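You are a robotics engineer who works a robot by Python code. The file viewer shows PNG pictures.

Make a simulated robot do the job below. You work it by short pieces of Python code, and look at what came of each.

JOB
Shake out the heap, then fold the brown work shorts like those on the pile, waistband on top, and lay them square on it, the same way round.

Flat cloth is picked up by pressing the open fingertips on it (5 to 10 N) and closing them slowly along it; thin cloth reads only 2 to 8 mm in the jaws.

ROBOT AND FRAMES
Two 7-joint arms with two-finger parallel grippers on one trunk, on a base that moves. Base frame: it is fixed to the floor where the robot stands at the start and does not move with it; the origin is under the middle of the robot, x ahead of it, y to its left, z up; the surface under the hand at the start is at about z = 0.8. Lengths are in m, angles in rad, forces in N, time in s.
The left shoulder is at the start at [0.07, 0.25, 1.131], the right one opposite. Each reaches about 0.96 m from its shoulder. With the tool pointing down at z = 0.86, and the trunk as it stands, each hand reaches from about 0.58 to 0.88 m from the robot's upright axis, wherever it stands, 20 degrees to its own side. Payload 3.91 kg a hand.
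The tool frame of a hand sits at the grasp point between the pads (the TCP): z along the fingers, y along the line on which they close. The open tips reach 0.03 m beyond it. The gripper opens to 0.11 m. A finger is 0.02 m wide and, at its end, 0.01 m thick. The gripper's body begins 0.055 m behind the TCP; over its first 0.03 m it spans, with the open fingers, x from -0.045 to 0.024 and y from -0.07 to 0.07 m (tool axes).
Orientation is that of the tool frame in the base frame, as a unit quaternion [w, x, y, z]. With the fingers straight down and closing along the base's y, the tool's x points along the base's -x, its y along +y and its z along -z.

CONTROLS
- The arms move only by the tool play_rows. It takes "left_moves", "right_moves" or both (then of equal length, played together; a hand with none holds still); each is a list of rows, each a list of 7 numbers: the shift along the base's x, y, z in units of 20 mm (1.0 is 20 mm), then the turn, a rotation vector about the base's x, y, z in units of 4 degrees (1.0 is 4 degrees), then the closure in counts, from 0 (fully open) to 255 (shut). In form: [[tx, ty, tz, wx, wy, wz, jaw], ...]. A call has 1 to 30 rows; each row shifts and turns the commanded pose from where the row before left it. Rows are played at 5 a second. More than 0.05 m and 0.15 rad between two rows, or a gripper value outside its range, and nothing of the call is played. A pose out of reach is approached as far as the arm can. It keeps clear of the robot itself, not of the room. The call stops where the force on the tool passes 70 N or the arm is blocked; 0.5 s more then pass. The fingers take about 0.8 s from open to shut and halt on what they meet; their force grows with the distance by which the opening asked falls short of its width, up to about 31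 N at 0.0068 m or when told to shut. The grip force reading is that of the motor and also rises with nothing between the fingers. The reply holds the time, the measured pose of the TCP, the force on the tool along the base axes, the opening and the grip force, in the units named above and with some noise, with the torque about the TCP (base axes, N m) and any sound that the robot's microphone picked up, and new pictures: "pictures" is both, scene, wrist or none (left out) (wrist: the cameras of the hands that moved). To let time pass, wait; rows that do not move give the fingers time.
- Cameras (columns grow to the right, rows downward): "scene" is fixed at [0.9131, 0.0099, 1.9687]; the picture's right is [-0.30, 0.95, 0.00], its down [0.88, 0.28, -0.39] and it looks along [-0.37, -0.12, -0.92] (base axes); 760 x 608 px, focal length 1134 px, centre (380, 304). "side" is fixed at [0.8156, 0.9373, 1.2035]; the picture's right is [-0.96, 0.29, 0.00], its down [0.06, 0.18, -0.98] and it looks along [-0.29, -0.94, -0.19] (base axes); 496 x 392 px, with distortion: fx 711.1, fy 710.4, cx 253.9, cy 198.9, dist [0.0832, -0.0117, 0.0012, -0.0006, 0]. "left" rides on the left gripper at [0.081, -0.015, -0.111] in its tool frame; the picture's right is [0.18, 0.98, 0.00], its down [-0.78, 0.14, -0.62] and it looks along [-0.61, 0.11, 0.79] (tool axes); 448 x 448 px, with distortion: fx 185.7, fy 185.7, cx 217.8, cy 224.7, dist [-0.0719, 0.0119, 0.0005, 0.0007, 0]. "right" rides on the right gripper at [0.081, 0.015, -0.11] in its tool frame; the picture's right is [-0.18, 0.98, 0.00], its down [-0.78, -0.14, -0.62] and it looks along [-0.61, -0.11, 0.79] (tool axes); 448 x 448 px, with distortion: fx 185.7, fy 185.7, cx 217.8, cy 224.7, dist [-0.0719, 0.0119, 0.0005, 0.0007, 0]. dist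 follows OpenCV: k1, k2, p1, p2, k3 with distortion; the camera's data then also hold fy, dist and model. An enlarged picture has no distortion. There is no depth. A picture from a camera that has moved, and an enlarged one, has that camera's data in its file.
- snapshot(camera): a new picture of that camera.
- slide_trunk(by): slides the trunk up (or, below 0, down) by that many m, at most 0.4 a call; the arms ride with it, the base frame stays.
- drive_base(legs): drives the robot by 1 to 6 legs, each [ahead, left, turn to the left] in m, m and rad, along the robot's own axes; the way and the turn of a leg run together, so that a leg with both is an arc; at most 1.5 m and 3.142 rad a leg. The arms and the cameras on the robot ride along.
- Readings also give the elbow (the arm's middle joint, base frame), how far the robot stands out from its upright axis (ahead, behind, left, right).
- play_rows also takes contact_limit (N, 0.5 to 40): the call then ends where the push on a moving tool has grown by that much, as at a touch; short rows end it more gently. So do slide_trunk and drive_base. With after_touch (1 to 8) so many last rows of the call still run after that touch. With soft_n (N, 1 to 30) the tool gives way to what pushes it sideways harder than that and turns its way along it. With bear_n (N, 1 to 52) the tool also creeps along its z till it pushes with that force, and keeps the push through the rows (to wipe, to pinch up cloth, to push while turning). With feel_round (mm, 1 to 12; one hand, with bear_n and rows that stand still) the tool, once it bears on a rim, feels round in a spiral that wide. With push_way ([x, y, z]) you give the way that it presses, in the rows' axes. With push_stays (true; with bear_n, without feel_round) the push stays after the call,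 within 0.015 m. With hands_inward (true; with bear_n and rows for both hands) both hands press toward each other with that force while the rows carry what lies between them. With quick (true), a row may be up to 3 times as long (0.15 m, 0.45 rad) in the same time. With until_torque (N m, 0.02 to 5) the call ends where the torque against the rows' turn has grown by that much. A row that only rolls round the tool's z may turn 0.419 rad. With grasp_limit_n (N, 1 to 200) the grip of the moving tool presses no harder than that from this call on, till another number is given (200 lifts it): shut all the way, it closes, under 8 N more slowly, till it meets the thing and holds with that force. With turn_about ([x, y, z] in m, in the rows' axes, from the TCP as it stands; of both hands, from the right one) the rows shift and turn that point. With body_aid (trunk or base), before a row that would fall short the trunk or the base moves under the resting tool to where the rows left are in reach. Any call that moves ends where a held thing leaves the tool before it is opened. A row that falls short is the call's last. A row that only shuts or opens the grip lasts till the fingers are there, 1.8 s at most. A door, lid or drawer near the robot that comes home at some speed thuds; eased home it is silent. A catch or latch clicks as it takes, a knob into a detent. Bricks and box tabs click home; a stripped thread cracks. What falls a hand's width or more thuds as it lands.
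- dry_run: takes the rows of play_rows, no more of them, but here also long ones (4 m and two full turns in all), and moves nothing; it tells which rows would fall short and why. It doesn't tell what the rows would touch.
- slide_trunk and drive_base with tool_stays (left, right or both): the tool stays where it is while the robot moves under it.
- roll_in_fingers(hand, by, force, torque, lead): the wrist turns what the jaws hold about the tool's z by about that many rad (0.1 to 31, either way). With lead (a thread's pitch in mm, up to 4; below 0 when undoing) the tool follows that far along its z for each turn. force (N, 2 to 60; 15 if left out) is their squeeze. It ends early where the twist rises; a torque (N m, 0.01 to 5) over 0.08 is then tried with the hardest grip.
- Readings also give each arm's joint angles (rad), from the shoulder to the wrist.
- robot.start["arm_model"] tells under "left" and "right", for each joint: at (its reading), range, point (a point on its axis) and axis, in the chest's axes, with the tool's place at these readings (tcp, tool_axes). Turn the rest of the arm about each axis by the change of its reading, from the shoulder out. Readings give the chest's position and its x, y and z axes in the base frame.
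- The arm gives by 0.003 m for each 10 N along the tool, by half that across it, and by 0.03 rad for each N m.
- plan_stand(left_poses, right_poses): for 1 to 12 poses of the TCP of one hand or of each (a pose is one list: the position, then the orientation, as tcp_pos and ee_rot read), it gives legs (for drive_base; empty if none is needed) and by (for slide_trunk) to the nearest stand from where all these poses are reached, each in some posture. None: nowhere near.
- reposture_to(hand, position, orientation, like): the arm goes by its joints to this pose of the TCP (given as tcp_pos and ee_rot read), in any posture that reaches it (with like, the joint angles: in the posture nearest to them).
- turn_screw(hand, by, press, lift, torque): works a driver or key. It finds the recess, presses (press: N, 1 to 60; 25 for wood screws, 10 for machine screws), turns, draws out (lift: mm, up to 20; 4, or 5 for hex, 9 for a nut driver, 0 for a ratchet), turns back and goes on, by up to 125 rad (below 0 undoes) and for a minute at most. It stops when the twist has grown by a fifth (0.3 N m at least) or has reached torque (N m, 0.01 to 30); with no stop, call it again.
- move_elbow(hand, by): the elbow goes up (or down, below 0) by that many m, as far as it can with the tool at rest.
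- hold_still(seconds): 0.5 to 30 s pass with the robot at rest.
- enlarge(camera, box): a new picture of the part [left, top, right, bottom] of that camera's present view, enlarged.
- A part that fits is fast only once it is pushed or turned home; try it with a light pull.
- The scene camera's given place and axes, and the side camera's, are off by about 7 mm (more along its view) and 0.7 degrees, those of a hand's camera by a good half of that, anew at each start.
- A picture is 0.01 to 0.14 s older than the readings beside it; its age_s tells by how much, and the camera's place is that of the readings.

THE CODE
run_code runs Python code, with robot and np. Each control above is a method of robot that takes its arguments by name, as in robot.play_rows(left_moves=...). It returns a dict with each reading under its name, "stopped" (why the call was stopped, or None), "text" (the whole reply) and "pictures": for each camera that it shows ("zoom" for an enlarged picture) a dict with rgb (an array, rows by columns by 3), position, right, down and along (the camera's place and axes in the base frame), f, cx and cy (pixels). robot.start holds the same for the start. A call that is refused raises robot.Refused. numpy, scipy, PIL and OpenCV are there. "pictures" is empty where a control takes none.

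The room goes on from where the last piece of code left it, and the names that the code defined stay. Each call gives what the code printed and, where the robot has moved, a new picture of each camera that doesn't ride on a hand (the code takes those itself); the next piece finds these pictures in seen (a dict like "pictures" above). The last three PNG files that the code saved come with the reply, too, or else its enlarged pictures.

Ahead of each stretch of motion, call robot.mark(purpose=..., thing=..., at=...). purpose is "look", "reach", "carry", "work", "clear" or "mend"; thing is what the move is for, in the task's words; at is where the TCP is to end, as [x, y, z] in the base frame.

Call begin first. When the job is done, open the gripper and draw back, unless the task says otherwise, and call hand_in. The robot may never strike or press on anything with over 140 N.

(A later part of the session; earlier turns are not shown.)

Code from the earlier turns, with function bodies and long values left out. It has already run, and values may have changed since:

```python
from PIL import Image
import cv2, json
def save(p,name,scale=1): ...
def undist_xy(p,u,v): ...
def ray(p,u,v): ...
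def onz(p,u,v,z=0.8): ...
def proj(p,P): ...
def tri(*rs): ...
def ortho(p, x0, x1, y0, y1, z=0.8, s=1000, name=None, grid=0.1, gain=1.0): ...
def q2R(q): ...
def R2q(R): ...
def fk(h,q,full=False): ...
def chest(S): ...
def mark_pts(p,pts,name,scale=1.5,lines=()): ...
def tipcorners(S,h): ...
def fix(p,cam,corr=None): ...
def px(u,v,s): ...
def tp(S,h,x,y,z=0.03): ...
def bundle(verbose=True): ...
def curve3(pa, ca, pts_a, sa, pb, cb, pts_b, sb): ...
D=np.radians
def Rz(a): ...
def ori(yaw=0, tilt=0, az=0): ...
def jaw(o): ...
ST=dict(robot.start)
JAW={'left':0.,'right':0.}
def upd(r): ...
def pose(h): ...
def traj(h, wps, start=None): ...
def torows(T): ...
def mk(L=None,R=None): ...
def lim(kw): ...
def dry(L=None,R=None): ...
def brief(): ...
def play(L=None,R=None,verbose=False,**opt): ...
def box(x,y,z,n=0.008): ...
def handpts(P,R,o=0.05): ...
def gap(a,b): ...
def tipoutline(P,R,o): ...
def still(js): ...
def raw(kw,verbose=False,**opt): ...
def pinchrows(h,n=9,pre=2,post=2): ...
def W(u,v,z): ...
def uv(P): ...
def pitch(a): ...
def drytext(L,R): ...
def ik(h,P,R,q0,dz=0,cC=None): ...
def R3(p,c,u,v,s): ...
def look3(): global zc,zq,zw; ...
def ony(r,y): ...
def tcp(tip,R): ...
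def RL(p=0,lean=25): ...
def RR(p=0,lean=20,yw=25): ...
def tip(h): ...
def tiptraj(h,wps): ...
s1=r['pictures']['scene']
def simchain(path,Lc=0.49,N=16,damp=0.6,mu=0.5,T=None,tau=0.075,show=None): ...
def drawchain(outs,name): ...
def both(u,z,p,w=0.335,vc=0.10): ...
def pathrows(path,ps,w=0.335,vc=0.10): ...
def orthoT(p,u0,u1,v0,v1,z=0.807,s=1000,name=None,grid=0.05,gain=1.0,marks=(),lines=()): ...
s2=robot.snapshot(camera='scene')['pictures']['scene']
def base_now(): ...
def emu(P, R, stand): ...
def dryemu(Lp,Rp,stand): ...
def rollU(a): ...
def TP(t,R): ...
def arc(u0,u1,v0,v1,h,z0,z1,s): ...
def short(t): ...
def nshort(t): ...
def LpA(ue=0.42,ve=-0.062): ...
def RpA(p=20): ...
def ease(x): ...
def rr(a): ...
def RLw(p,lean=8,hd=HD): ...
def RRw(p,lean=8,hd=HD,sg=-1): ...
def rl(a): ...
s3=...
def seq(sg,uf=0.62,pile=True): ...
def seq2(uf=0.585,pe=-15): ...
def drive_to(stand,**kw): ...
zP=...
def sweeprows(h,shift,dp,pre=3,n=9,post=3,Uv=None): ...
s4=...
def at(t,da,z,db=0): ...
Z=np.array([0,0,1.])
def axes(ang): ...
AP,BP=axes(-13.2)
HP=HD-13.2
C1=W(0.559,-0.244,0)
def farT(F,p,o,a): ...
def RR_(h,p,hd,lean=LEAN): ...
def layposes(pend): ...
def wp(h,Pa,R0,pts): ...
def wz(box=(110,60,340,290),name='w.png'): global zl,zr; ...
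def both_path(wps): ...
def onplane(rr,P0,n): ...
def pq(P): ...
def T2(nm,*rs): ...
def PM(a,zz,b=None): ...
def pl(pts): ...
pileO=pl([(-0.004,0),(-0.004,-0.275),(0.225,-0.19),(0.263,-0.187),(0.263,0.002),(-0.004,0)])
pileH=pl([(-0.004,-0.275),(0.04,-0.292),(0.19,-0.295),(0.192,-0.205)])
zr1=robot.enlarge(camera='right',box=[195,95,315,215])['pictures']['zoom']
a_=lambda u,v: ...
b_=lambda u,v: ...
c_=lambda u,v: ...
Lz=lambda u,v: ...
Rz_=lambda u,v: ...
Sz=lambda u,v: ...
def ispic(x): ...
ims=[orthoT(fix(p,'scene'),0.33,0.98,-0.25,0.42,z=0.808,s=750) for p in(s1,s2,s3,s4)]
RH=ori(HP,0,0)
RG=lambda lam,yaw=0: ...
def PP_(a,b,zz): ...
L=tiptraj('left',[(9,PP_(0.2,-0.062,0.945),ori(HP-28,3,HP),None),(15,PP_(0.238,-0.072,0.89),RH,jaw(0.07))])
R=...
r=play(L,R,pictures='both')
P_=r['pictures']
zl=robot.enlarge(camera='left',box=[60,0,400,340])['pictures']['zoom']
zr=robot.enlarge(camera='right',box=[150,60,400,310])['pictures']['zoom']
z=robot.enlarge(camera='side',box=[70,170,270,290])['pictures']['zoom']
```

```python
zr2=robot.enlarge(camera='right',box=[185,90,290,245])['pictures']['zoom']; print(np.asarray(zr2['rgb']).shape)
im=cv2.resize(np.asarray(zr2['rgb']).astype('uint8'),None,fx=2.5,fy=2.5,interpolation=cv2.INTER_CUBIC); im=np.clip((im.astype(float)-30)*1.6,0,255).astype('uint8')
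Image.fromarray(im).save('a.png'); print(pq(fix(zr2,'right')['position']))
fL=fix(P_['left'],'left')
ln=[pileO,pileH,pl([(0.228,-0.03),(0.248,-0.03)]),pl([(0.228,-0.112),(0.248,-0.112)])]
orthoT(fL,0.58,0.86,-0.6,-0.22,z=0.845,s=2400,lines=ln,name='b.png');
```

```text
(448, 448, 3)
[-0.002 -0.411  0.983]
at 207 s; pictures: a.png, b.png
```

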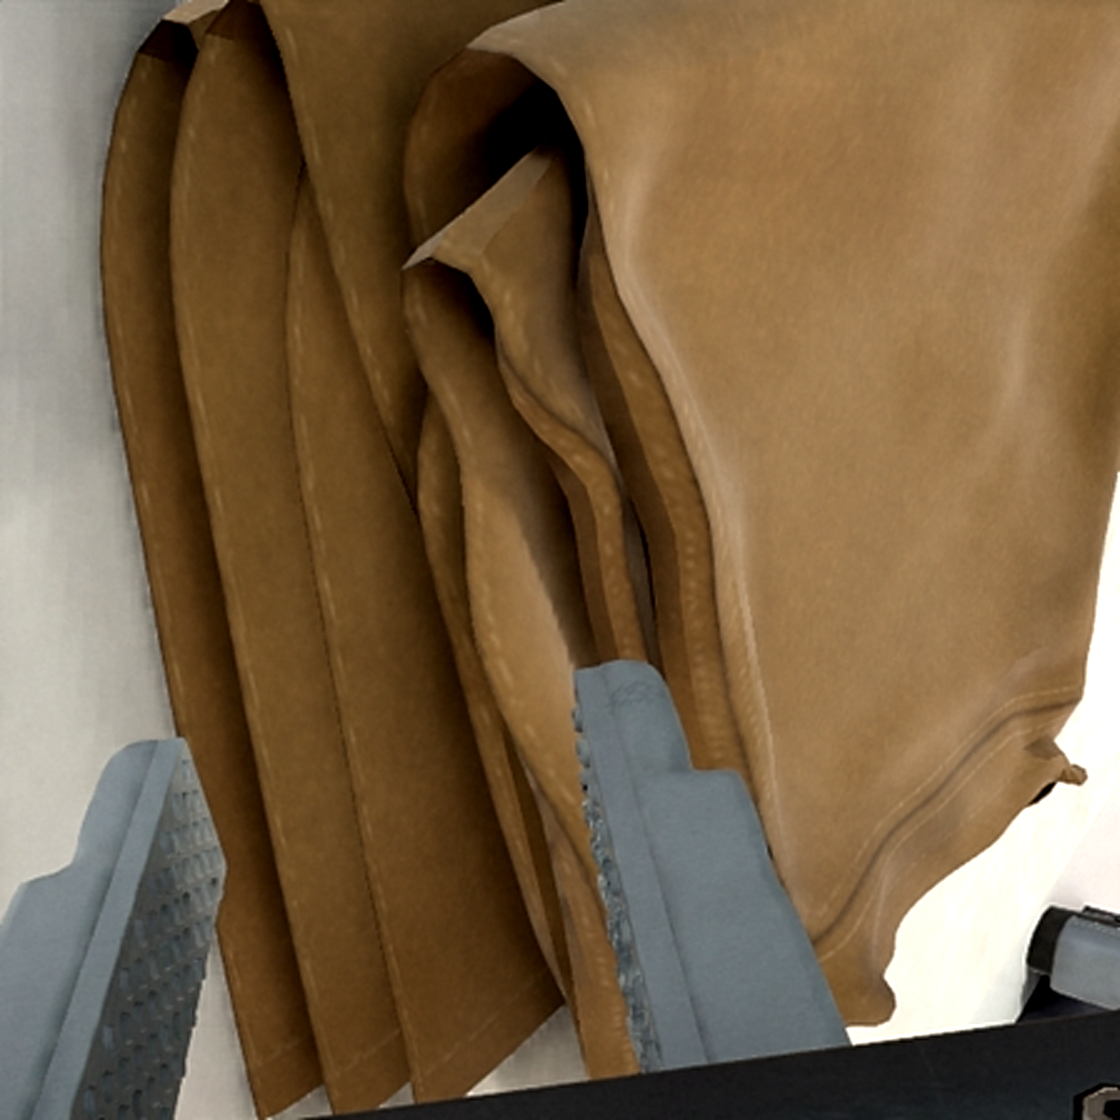

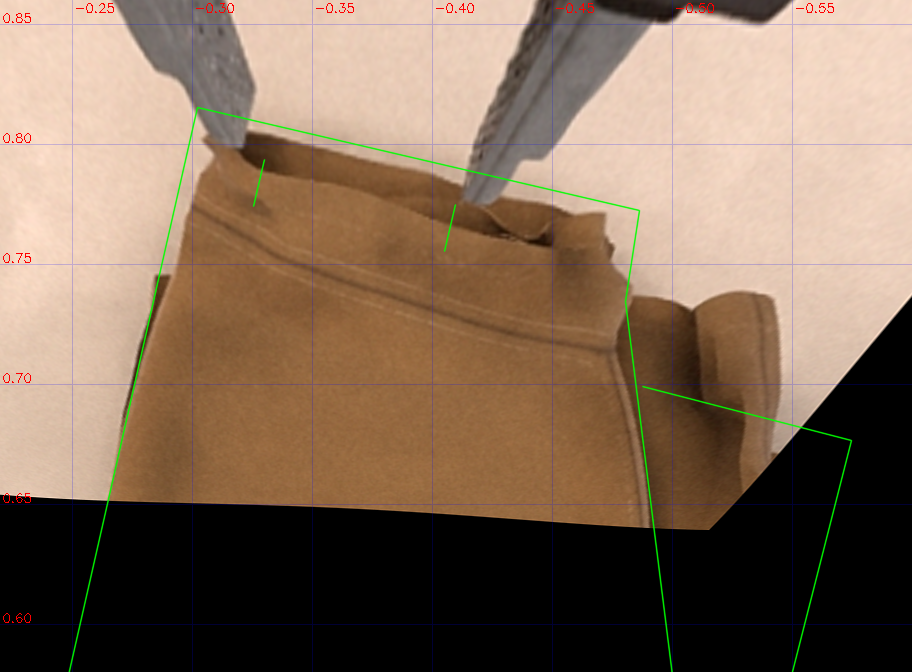

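```python
def curveq(pa,ca,pts_a,sa,pb,cb,pts_b,sb,nm=''):
    A_=fix(pa,ca);B_=fix(pb,cb); q=np.array(pts_b,float)
    dense=np.concatenate([np.linspace(q[i],q[i+1],25) for i in range(len(q)-1)]); rb=[ray(B_,*px(u,v,sb)) for u,v in dense]
    for u,v in pts_a:
        ra=ray(A_,*px(u,v,sa)); c=[tri(ra,r_) for r_ in rb]; k=int(np.argmin([x[1][0] for x in c])); print(nm,(u,v),pq(c[k][0]),round(c[k][1][0],4),dense[k].round())
top=[(-40,770),(0,765),(50,752),(100,768),(150,776),(250,750),(340,715),(500,640),(600,605),(750,560),(908,468)]
curveq(zr2,'right',[(410,340),(462,460),(468,550),(472,620),(500,720),(540,790),(565,900),(585,1070)],2.5,zr1,'right',top,2.2,'upper leg')
zr0=None
topHalf=[(-150,800),(0,738),(40,703),(200,597),(430,428),(600,305),(750,175)]
curveq(zr2,'right',[(470,275),(497,350),(540,435),(600,490),(622,600)],2.5,zr1,'right',topHalf,2.2,'inner top')
topO=[(-200,790),(0,678),(150,585),(300,490),(450,410),(600,305),(750,175)]
curveq(zr2,'right',[(585,170),(600,260),(680,430),(712,560),(725,700)],2.5,zr1,'right',topO,2.2,'outer top')
f2=fix(zr2,'right')
for nm,pts,zz in[('lower leg',[(430,400),(418,480),(440,600),(490,780),(540,940)],0.83),('lower leg',[(430,400),(418,480),(440,600),(490,780),(540,940)],0.84),('pile top edge',[(275,50),(300,165),(360,340),(415,500)],0.825),('pile leg1',[(288,330),(300,500),(340,750),(412,1100)],0.815),('pile leg2',[(170,200),(190,450),(250,750),(330,1110)],0.812),('pile leg3',[(102,250),(125,450),(180,730),(258,1115)],0.803)]:
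    print(nm,[pq(onz(f2,*px(u,v,2.5),zz)).tolist() for u,v in pts])
```

```text
upper leg (410, 340) [ 0.039 -0.268  0.846] 0.0001 [-37. 770.]
upper leg (462, 460) [ 0.055 -0.267  0.851] 0.0001 [ 42. 754.]
upper leg (468, 550) [ 0.067 -0.272  0.854] 0.0 [100. 768.]
upper leg (472, 620) [ 0.076 -0.275  0.856] 0.0 [148. 776.]
upper leg (500, 720) [ 0.093 -0.274  0.858] 0.0002 [225. 756.]
upper leg (540, 790) [ 0.106 -0.271  0.862] 0.0 [291. 734.]
upper leg (565, 900) [ 0.132 -0.267  0.861] 0.0 [407. 684.]
upper leg (585, 1070) [ 0.18  -0.262  0.856] 0.0002 [625. 598.]
inner top (470, 275) [ 0.032 -0.263  0.854] 0.0001 [-75. 769.]
inner top (497, 350) [ 0.042 -0.261  0.856] 0.0003 [-31. 751.]
inner top (540, 435) [ 0.055 -0.256  0.857] 0.0 [ 28. 713.]
inner top (600, 490) [ 0.065 -0.25   0.863] 0.0001 [ 73. 681.]
inner top (622, 600) [ 0.086 -0.243  0.86 ] 0.0 [167. 619.]
outer top (585, 170) [ 0.023 -0.252  0.867] 0.0004 [-133.  753.]
outer top (600, 260) [ 0.034 -0.25   0.866] 0.0002 [-83. 725.]
outer top (680, 430) [ 0.058 -0.241  0.872] 0.0 [ 31. 659.]
outer top (712, 560) [ 0.082 -0.233  0.872] 0.0001 [144. 589.]
outer top (725, 700) [ 0.112 -0.223  0.868] 0.0002 [294. 494.]
lower leg [[0.053, -0.249, 0.83], [0.064, -0.255, 0.83], [0.085, -0.254, 0.83], [0.125, -0.249, 0.83], [0.17, -0.241, 0.83]]
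lower leg [[0.05, -0.26, 0.84], [0.06, -0.265, 0.84], [0.079, -0.265, 0.84], [0.116, -0.259, 0.84], [0.159, -0.252, 0.84]]
pile top edge [[0.004, -0.263, 0.825], [0.017, -0.263, 0.825], [0.042, -0.257, 0.825], [0.069, -0.251, 0.825]]
pile leg1 [[0.039, -0.263, 0.815], [0.064, -0.268, 0.815], [0.109, -0.272, 0.815], [0.199, -0.275, 0.815]]
pile leg2 [[0.018, -0.277, 0.812], [0.05, -0.285, 0.812], [0.101, -0.29, 0.812], [0.186, -0.295, 0.812]]
pile leg3 [[0.023, -0.285, 0.803], [0.049, -0.291, 0.803], [0.095, -0.297, 0.803], [0.182, -0.307, 0.803]]
at 207 s; pictures: none, as the robot has not moved
```

```python
def side(a,Up,o,lam=57,yaw=0):
    Rr=RG(lam,yaw); return PP_(a,Up[0],Up[1])-Rr[:,1]*o/2,Rr,jaw(o)
L=tiptraj('left',[(6,PP_(0.235,-0.074,0.848),RH,jaw(0.07))])
R=tiptraj('right',[(6,*side(0.086,(-0.274,0.873),0.044))])
print(nshort(robot.dry_run(**mk(L,R))['text']),handpts(R[0][-1],R[1][-1],0.044)[:,2].min())
robot.mark(purpose='mend',thing="brown work shorts (hold the waistband, reach for the legs' edge)",at=list(map(float,R[0][-1])))
r=play(L,R)
r=raw(dict(left_moves=still([JAW['left']]*7)),bear_n=5,push_stays=True)
for h in('left','right'): print(h,pq(tip(h)))
def bright(p,name,s=2.5):
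    im=cv2.resize(np.asarray(p['rgb']).astype('uint8'),None,fx=s,fy=s,interpolation=cv2.INTER_CUBIC); Image.fromarray(np.clip((im.astype(float)-25)*1.5,0,255).astype('uint8')).save(name)
zr3=robot.enlarge(camera='right',box=[150,70,330,250])['pictures']['zoom']; bright(zr3,'a.png')
zl=robot.enlarge(camera='left',box=[60,0,400,340])['pictures']['zoom']; save(zl,'b.png',2)
z=robot.enlarge(camera='side',box=[70,170,270,290])['pictures']['zoom']; save(z,'z.png',2.4)
```

```text
OK 0.8235184364912199
t 209.2 stopped None
left [0.6487, -0.5569, 0.8779] z [ 0.001  0.004 -1.   ] F [0.0, -0.2, 0.7] open 0.0694 grip 0.1 q [ 1.54 -0.07 -1.8   0.76  1.72 -1.39  0.65]
right [0.4057, -0.6945, 0.8717] z [ 0.396  0.74  -0.544] F [-2.1, -2.4, 0.2] open 0.0436 grip 0.2 q [ 0.88  1.17 -1.17  1.83 -0.96  0.82 -2.79]
t 210.8 stopped None
left [0.649, -0.557, 0.8677] z [ 0.     0.002 -1.   ] F [0.0, -0.4, 1.3] open 0.0694 grip 0.0 q [ 1.53 -0.07 -1.81  0.75  1.71 -1.38  0.64]
right [0.4059, -0.6947, 0.8715] z [ 0.396  0.74  -0.544] F [-2.3, -2.0, 0.3] open 0.0436 grip 0.0 q [ 0.88  1.17 -1.16  1.82 -0.96  0.82 -2.79]
left [ 0.235 -0.074  0.838]
right [ 0.086 -0.285  0.855]
at 211 s; pictures: scene, side, a.png, b.png, z.png
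```

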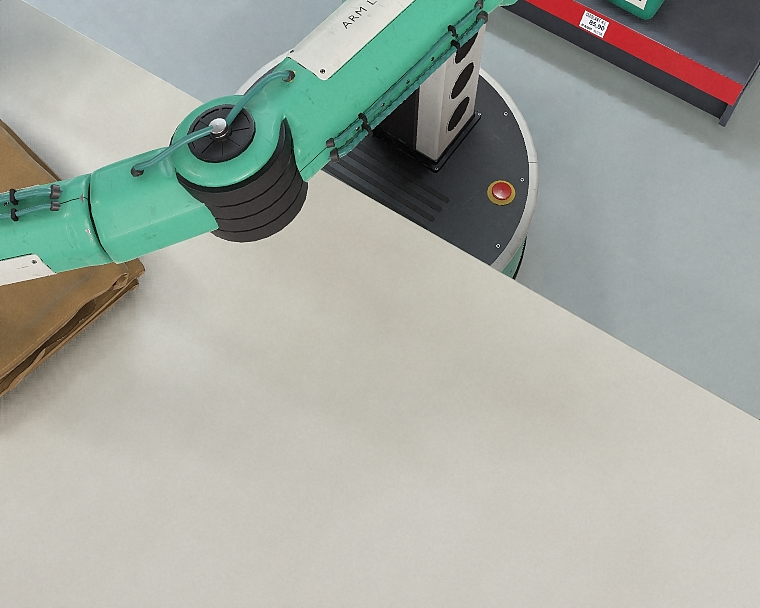

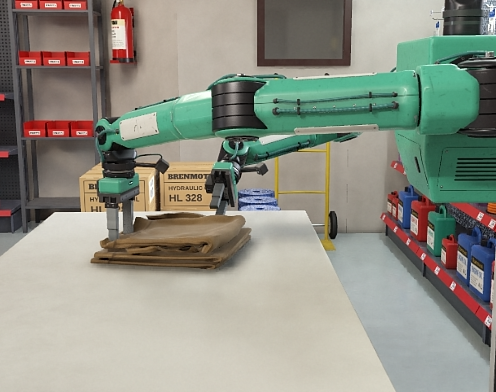

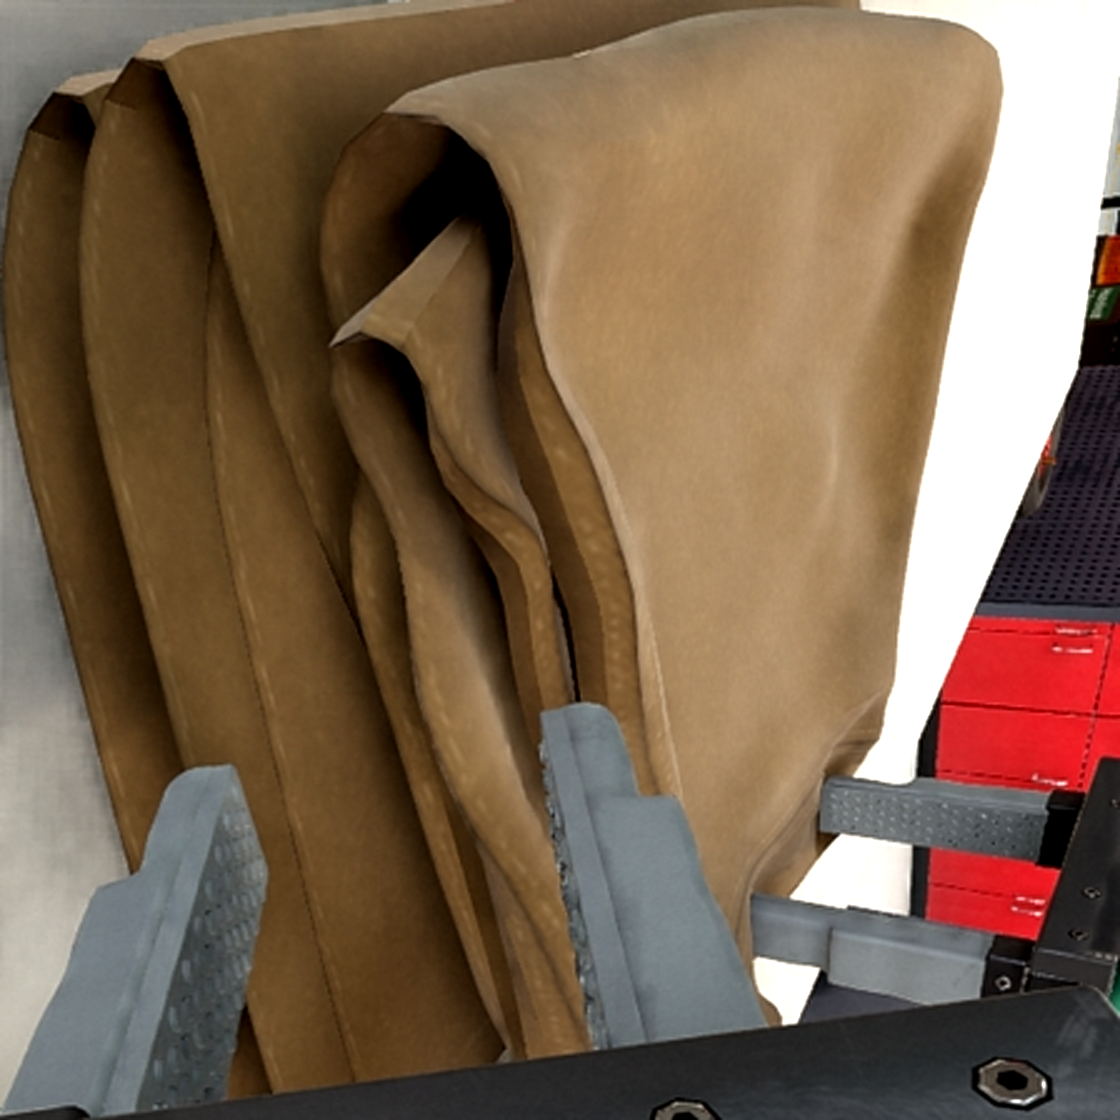

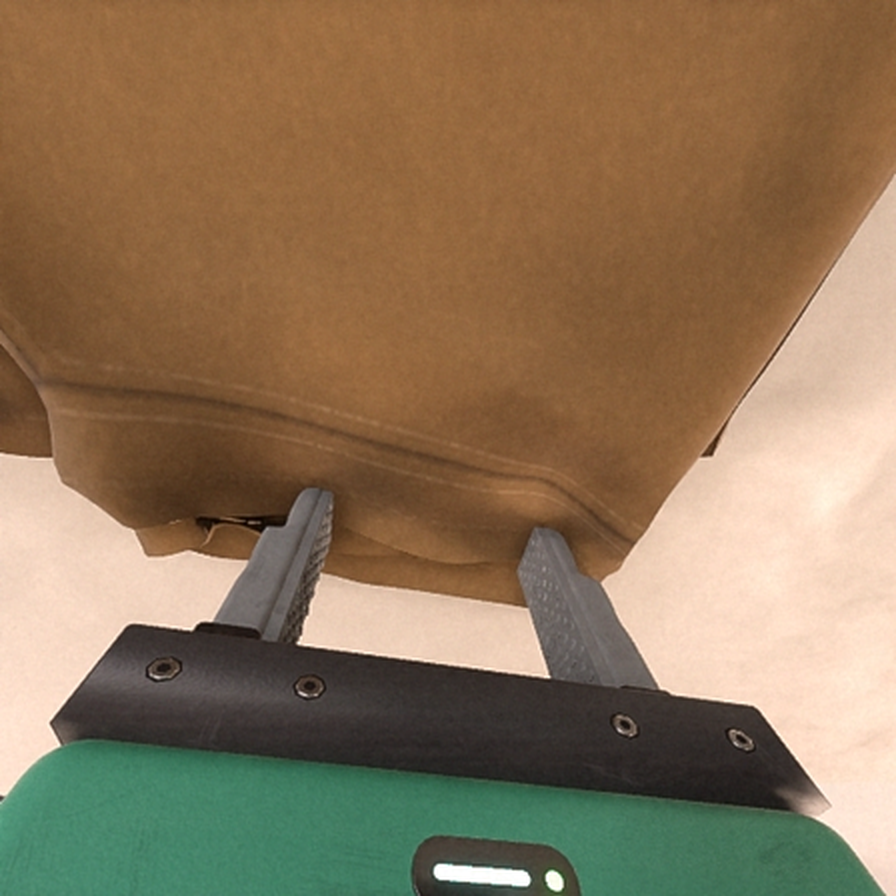

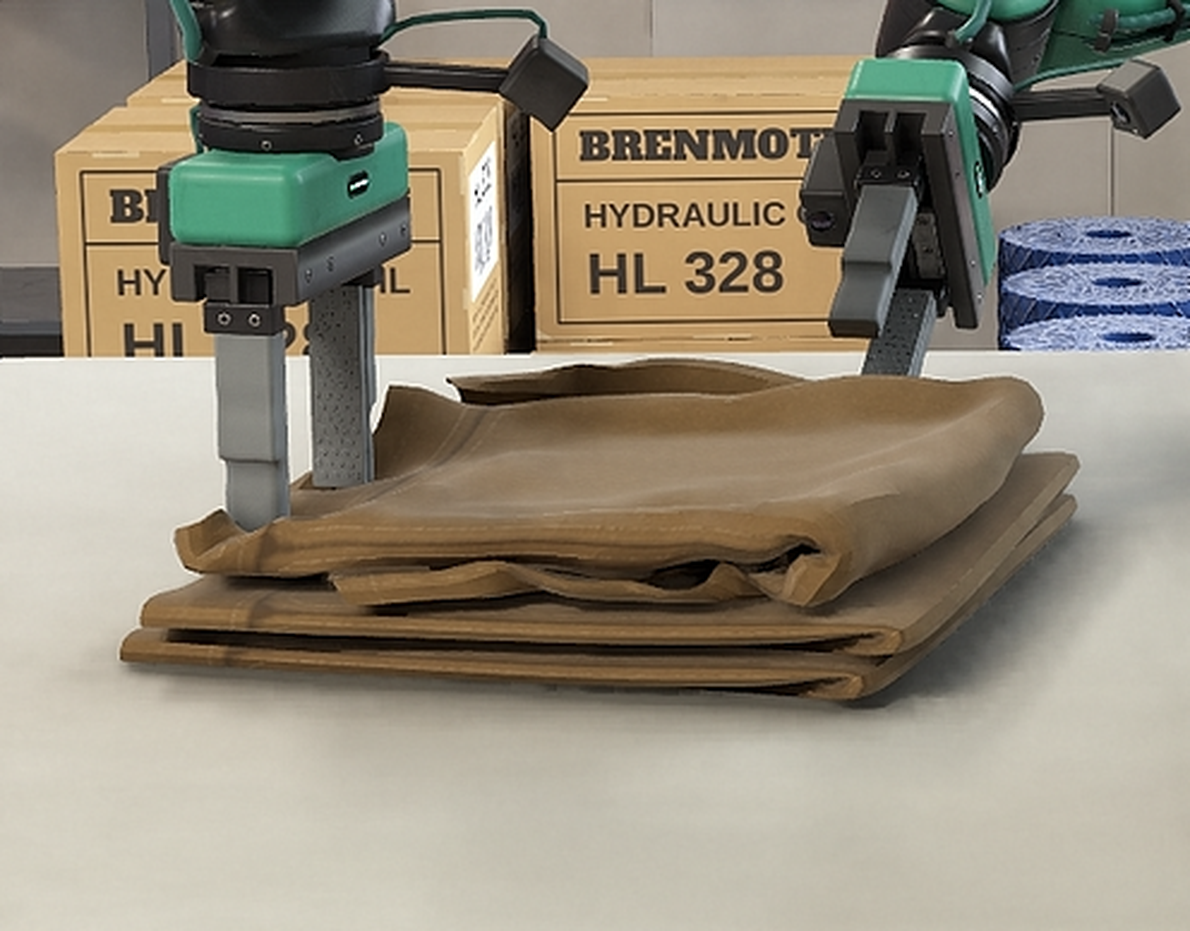

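```python
low2=[(430,400),(418,480),(425,545),(440,600),(465,690),(490,780),(540,940),(570,1010)]
curveq(zr3,'right',[(352,520),(356,620),(385,720),(415,820),(455,930)],2.5,zr2,'right',low2,2.5,'lower leg')
up2=[(405,270),(410,340),(440,400),(462,460),(468,550),(472,620),(500,720),(540,790),(565,900),(585,1070)]
curveq(zr3,'right',[(395,540),(410,640),(425,720),(465,820)],2.5,zr2,'right',up2,2.5,'upper leg')
a2=lambda u,v:R3(zr2,'right',u,v,2.5); a3=lambda u,v:R3(zr3,'right',u,v,2.5)
T2('inner apex',a2(403,268),a3(331,346)); T2('outer apex',a2(468,48),a3(386,110)); T2('pile legs cross',a2(303,165),a3(216,235)); T2('pile NR corner',a2(230,2),a3(133,58))
f3=fix(zr3,'right'); print(pq(f3['position']))
lines=[]
for Up,o in[((-0.274,0.873),0.044),((-0.258,0.862),0.032),((-0.251,0.851),0.018),((-0.246,0.844),0.006)]:
    t_,Rr,_j=side(0.086,Up,o)
    for sg in(1,-1): lines.append([t_+sg*Rr[:,1]*o/2+0.01*Rr[:,0],t_+sg*Rr[:,1]*o/2-0.01*Rr[:,0]])
mark_pts(f3,[],'a.png',2.5,lines=lines);
```

```text
lower leg (352, 520) [ 0.056 -0.258  0.836] 0.0 [424. 437.]
lower leg (356, 620) [ 0.072 -0.26   0.834] 0.0 [424. 537.]
lower leg (385, 720) [ 0.091 -0.256  0.833] 0.0002 [450. 638.]
lower leg (415, 820) [ 0.118 -0.248  0.828] 0.0001 [481. 746.]
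lower leg (455, 930) [ 0.148 -0.245  0.83 ] 0.0003 [517. 867.]
upper leg (395, 540) [ 0.058 -0.26   0.845] 0.0001 [462. 460.]
upper leg (410, 640) [ 0.071 -0.267  0.849] 0.0 [469. 562.]
upper leg (425, 720) [ 0.082 -0.27   0.852] 0.0001 [478. 641.]
upper leg (465, 820) [ 0.102 -0.268  0.854] 0.0 [515. 746.]
inner apex [ 0.03  -0.266  0.845] [0. 0.]
outer apex [ 0.007 -0.256  0.853] [0. 0.]
pile legs cross [ 0.016 -0.271  0.834] [0. 0.]
pile NR corner [-0.002 -0.277  0.833] [0. 0.]
[ 0.01  -0.397  0.948]
at 211 s; pictures: a.png
```

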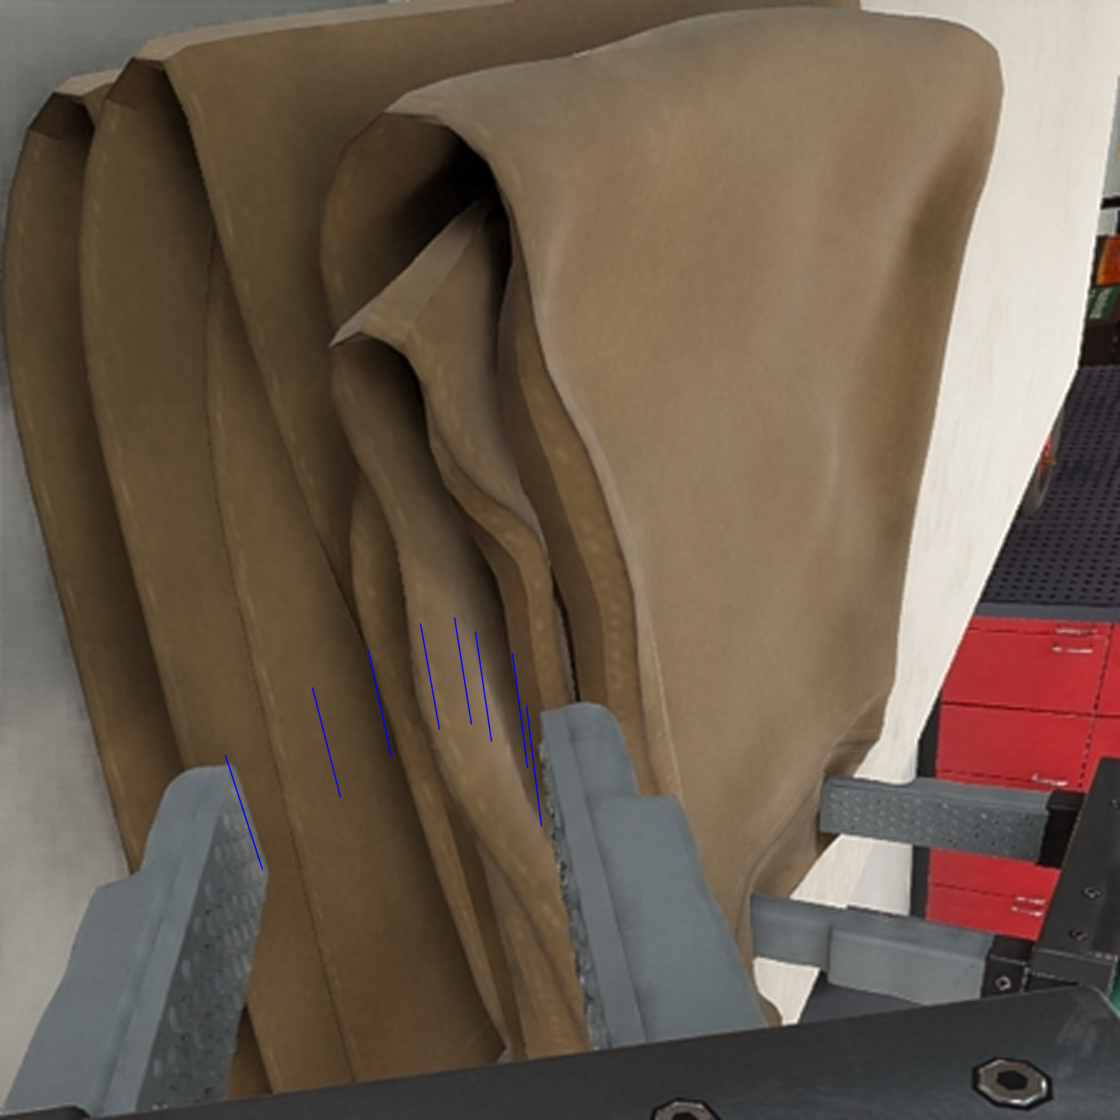

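```python
lam=57; yv=np.array([np.cos(D(lam)),np.sin(D(lam))]); dv=np.array([np.sin(D(lam)),-np.cos(D(lam))])
def sd_(a,d,yup,o,yaw=0): return side(a,yv*yup+dv*d,o,lam,yaw)
R=tiptraj('right',[(4,*sd_(0.083,-0.686,0.578,0.028)),(7,*sd_(0.082,-0.673,0.5745,0.020)),(11,*sd_(0.082,-0.661,0.572,0.015))])
print(nshort(robot.dry_run(**mk(None,R))['text']),handpts(R[0][-1],R[1][-1],0.015)[:,2].min())
robot.mark(purpose='mend',thing="brown work shorts (take both legs' outer edge)",at=list(map(float,R[0][-1])))
r=play(None,R,contact_limit=3)
for h in('left','right'): print(h,pq(tip(h)))
zr4=robot.enlarge(camera='right',box=[150,70,330,250])['pictures']['zoom']; bright(zr4,'a.png')
z=robot.enlarge(camera='side',box=[70,170,270,290])['pictures']['zoom']; save(z,'z.png',2.4)
```

```text
OK 0.8145658499713527
t 211.8 stopped stopped in row 2 (right hand): the force on the tool changed by as much as was asked; the commanded pose now lies on the row's line, as far along as the tool got
left [0.6492, -0.5572, 0.8664] z [ 0.     0.002 -1.   ] F [0.3, 0.5, 1.8] open 0.0693 grip 0.1 q [ 1.52 -0.08 -1.81  0.75  1.71 -1.38  0.64]
right [0.4067, -0.6934, 0.8709] z [ 0.395  0.74  -0.545] F [-2.6, -2.1, 0.3] open 0.0356 grip 0.2 q [ 0.88  1.16 -1.16  1.82 -0.96  0.82 -2.79]
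left [ 0.235 -0.074  0.836]
right [ 0.086 -0.284  0.855]
at 212 s; pictures: scene, side, a.png, z.png
```

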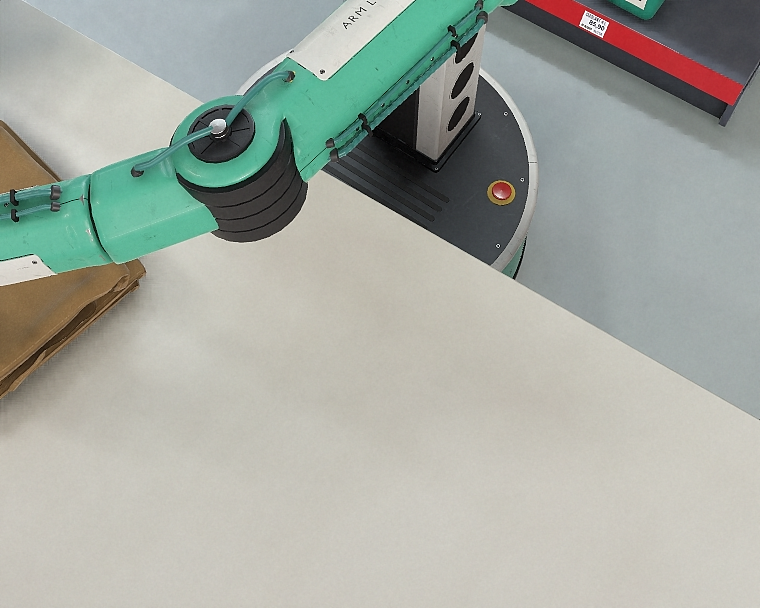

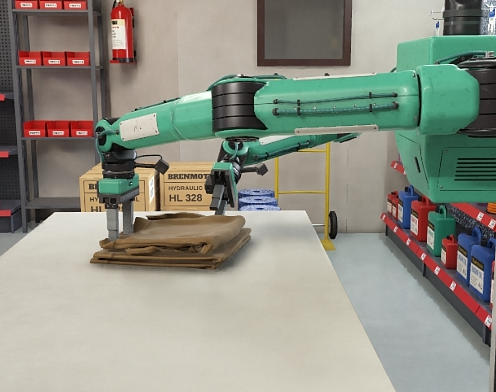

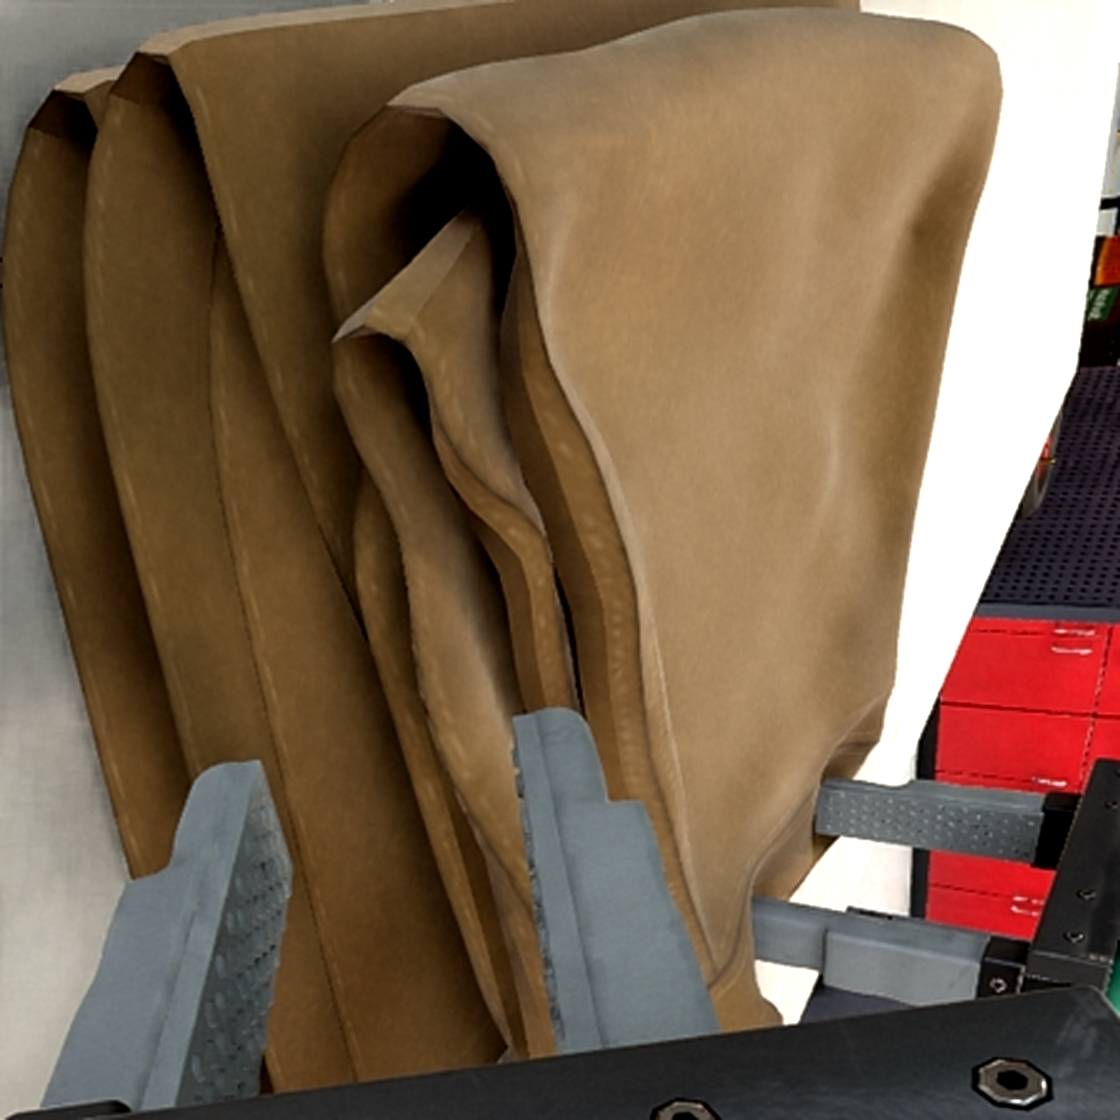

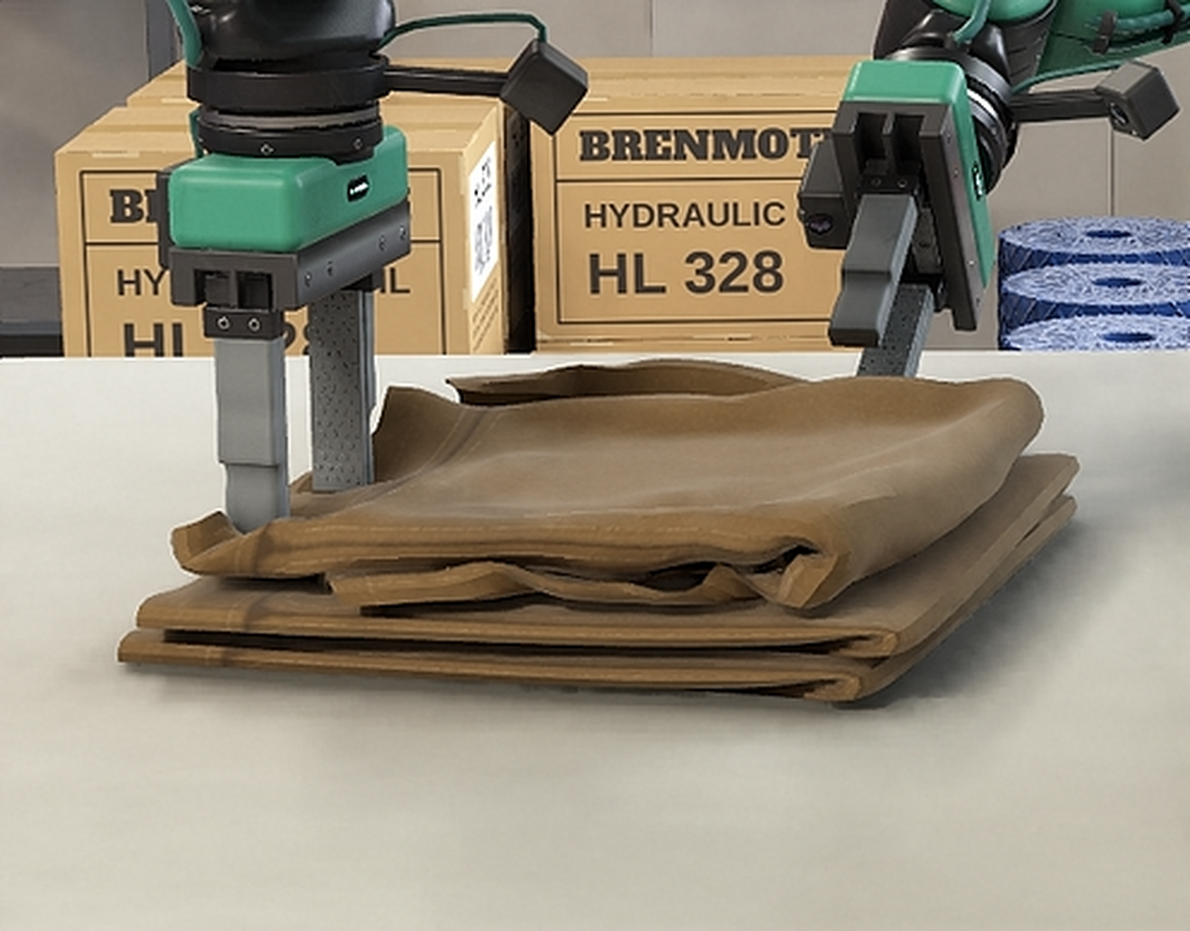

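```python
print(r['text'])
print(uv(ST['right_elbow']),uv(ST['left_elbow']))
pp=handpts(*pose('right'),0.036); print(pp[:,2].min(),pq(pp[np.argmin(pp[:,2])]))
zz_=robot.enlarge(camera='side',box=[170,110,400,260])['pictures']['zoom']; save(zz_,'a.png',2.2)
pr_=robot.snapshot(camera='right')['pictures']['right']; save(pr_,'b.png',2)
```

```text
t: 211.8
left_tcp_pos: [0.6492, -0.5572, 0.8664]
left_ee_rot: [0.0, 0.243, 0.97, 0.001]
left_wrist_force: [0.3, 0.5, 1.8]
left_still pressing with: 5
left_torque: [0.0, 0.04, 0.0]
left_opening: 0.0693
left_grasp_force: 0.1
left_joint angles: [1.525, -0.075, -1.806, 0.747, 1.709, -1.379, 0.639]
left_elbow: [0.4718, -0.234, 1.127]
right_tcp_pos: [0.4067, -0.6934, 0.8709]
right_ee_rot: [0.115, 0.215, 0.852, 0.463]
right_wrist_force: [-2.6, -2.1, 0.3]
right_torque: [0.14, -0.2, -0.14]
right_opening: 0.0356
right_grasp_force: 0.2
right_joint angles: [0.878, 1.164, -1.162, 1.822, -0.96, 0.815, -2.791]
right_elbow: [-0.023, -0.9261, 1.0441]
right joints allow a turn about the tool's z of: [6.283, -0.175]
trunk travel left (down, up): [-0.584, 0.356]
robot x, y, heading: [-0.0323, -0.2814, -0.318]
stands out: [0.79, 0.29, 0.31, 0.69]
chest position: [-0.0303, -0.2839, 1.149]
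chest axes: [[0.9509, -0.3095, -0.004], [0.3095, 0.9509, 0.0018], [0.0032, -0.0029, 1.0]]
stopped in row 2 (right hand): the force on the tool changed by as much as was asked; the commanded pose now lies on the row's line, as far along as the tool got
[ 0.217 -0.9    1.044] [ 0.516 -0.104  1.127]
0.8268531830316999 [ 0.096 -0.302  0.827]
at 212 s; pictures: a.png, b.png
```

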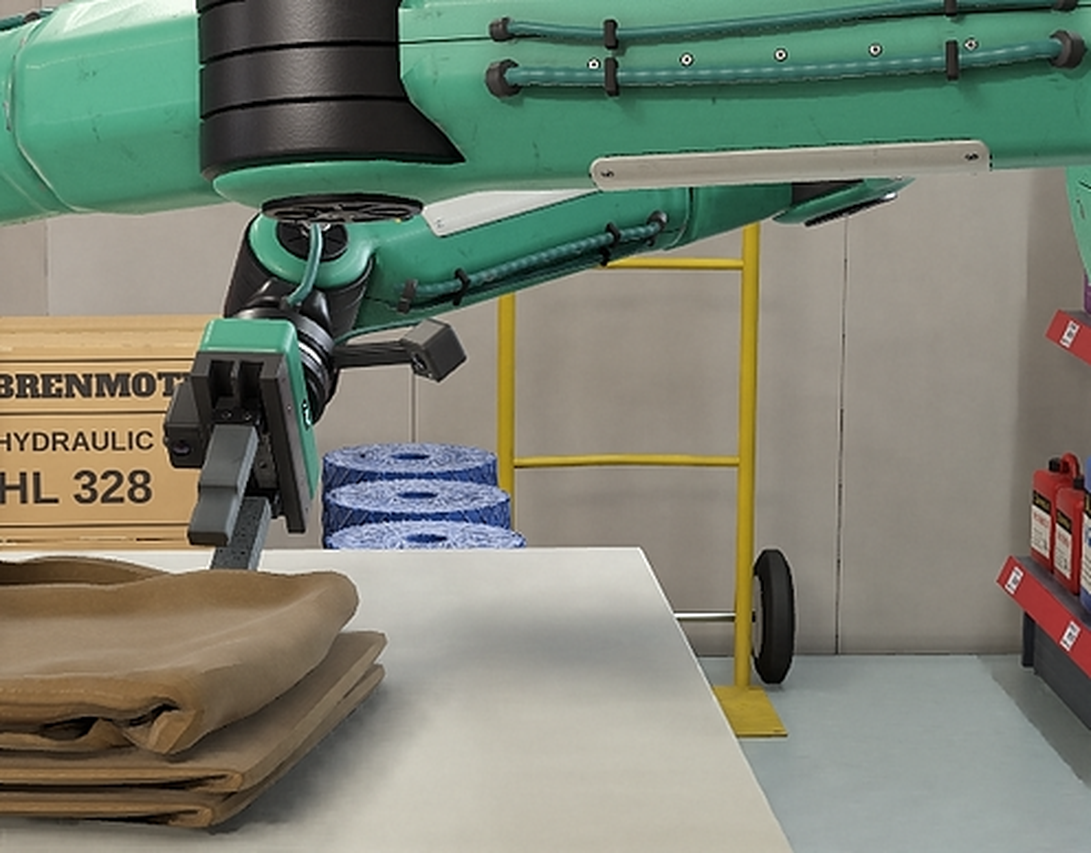

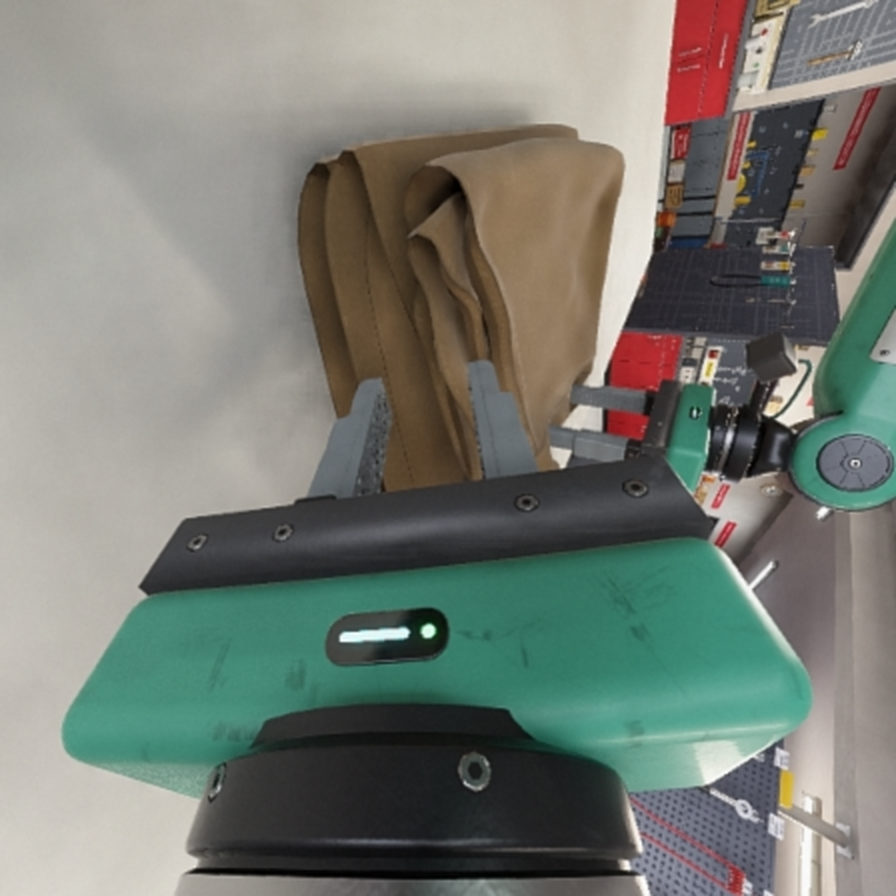

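```python
R=tiptraj('right',[(4,*sd_(0.083,-0.686,0.578,0.028)),(7,*sd_(0.082,-0.673,0.5745,0.020)),(11,*sd_(0.082,-0.661,0.572,0.015))])
robot.mark(purpose='mend',thing="brown work shorts (take both legs' outer edge)",at=list(map(float,R[0][-1])))
r=play(None,R,contact_limit=7)
for h in('left','right'): print(h,pq(tip(h)))
zr4=robot.enlarge(camera='right',box=[150,70,330,250])['pictures']['zoom']; bright(zr4,'a.png')
z=robot.enlarge(camera='side',box=[70,170,270,290])['pictures']['zoom']; save(z,'z.png',2.4)
```

```text
t 212.9 stopped stopped in row 3 (right hand): the force on the tool changed by as much as was asked; the commanded pose now lies on the row's line, as far along as the tool got
left [0.6487, -0.5569, 0.8648] z [ 0.  0. -1.] F [0.6, -0.3, 3.5] open 0.0693 grip 0.0 q [ 1.52 -0.07 -1.8   0.75  1.71 -1.38  0.64]
right [0.4069, -0.6907, 0.8696] z [ 0.396  0.738 -0.546] F [-2.7, -2.0, 0.4] open 0.0296 grip 0.3 q [ 0.88  1.16 -1.16  1.83 -0.97  0.81 -2.78]
left [ 0.235 -0.074  0.835]
right [ 0.085 -0.281  0.853]
at 213 s; pictures: scene, side, a.png, z.png
```

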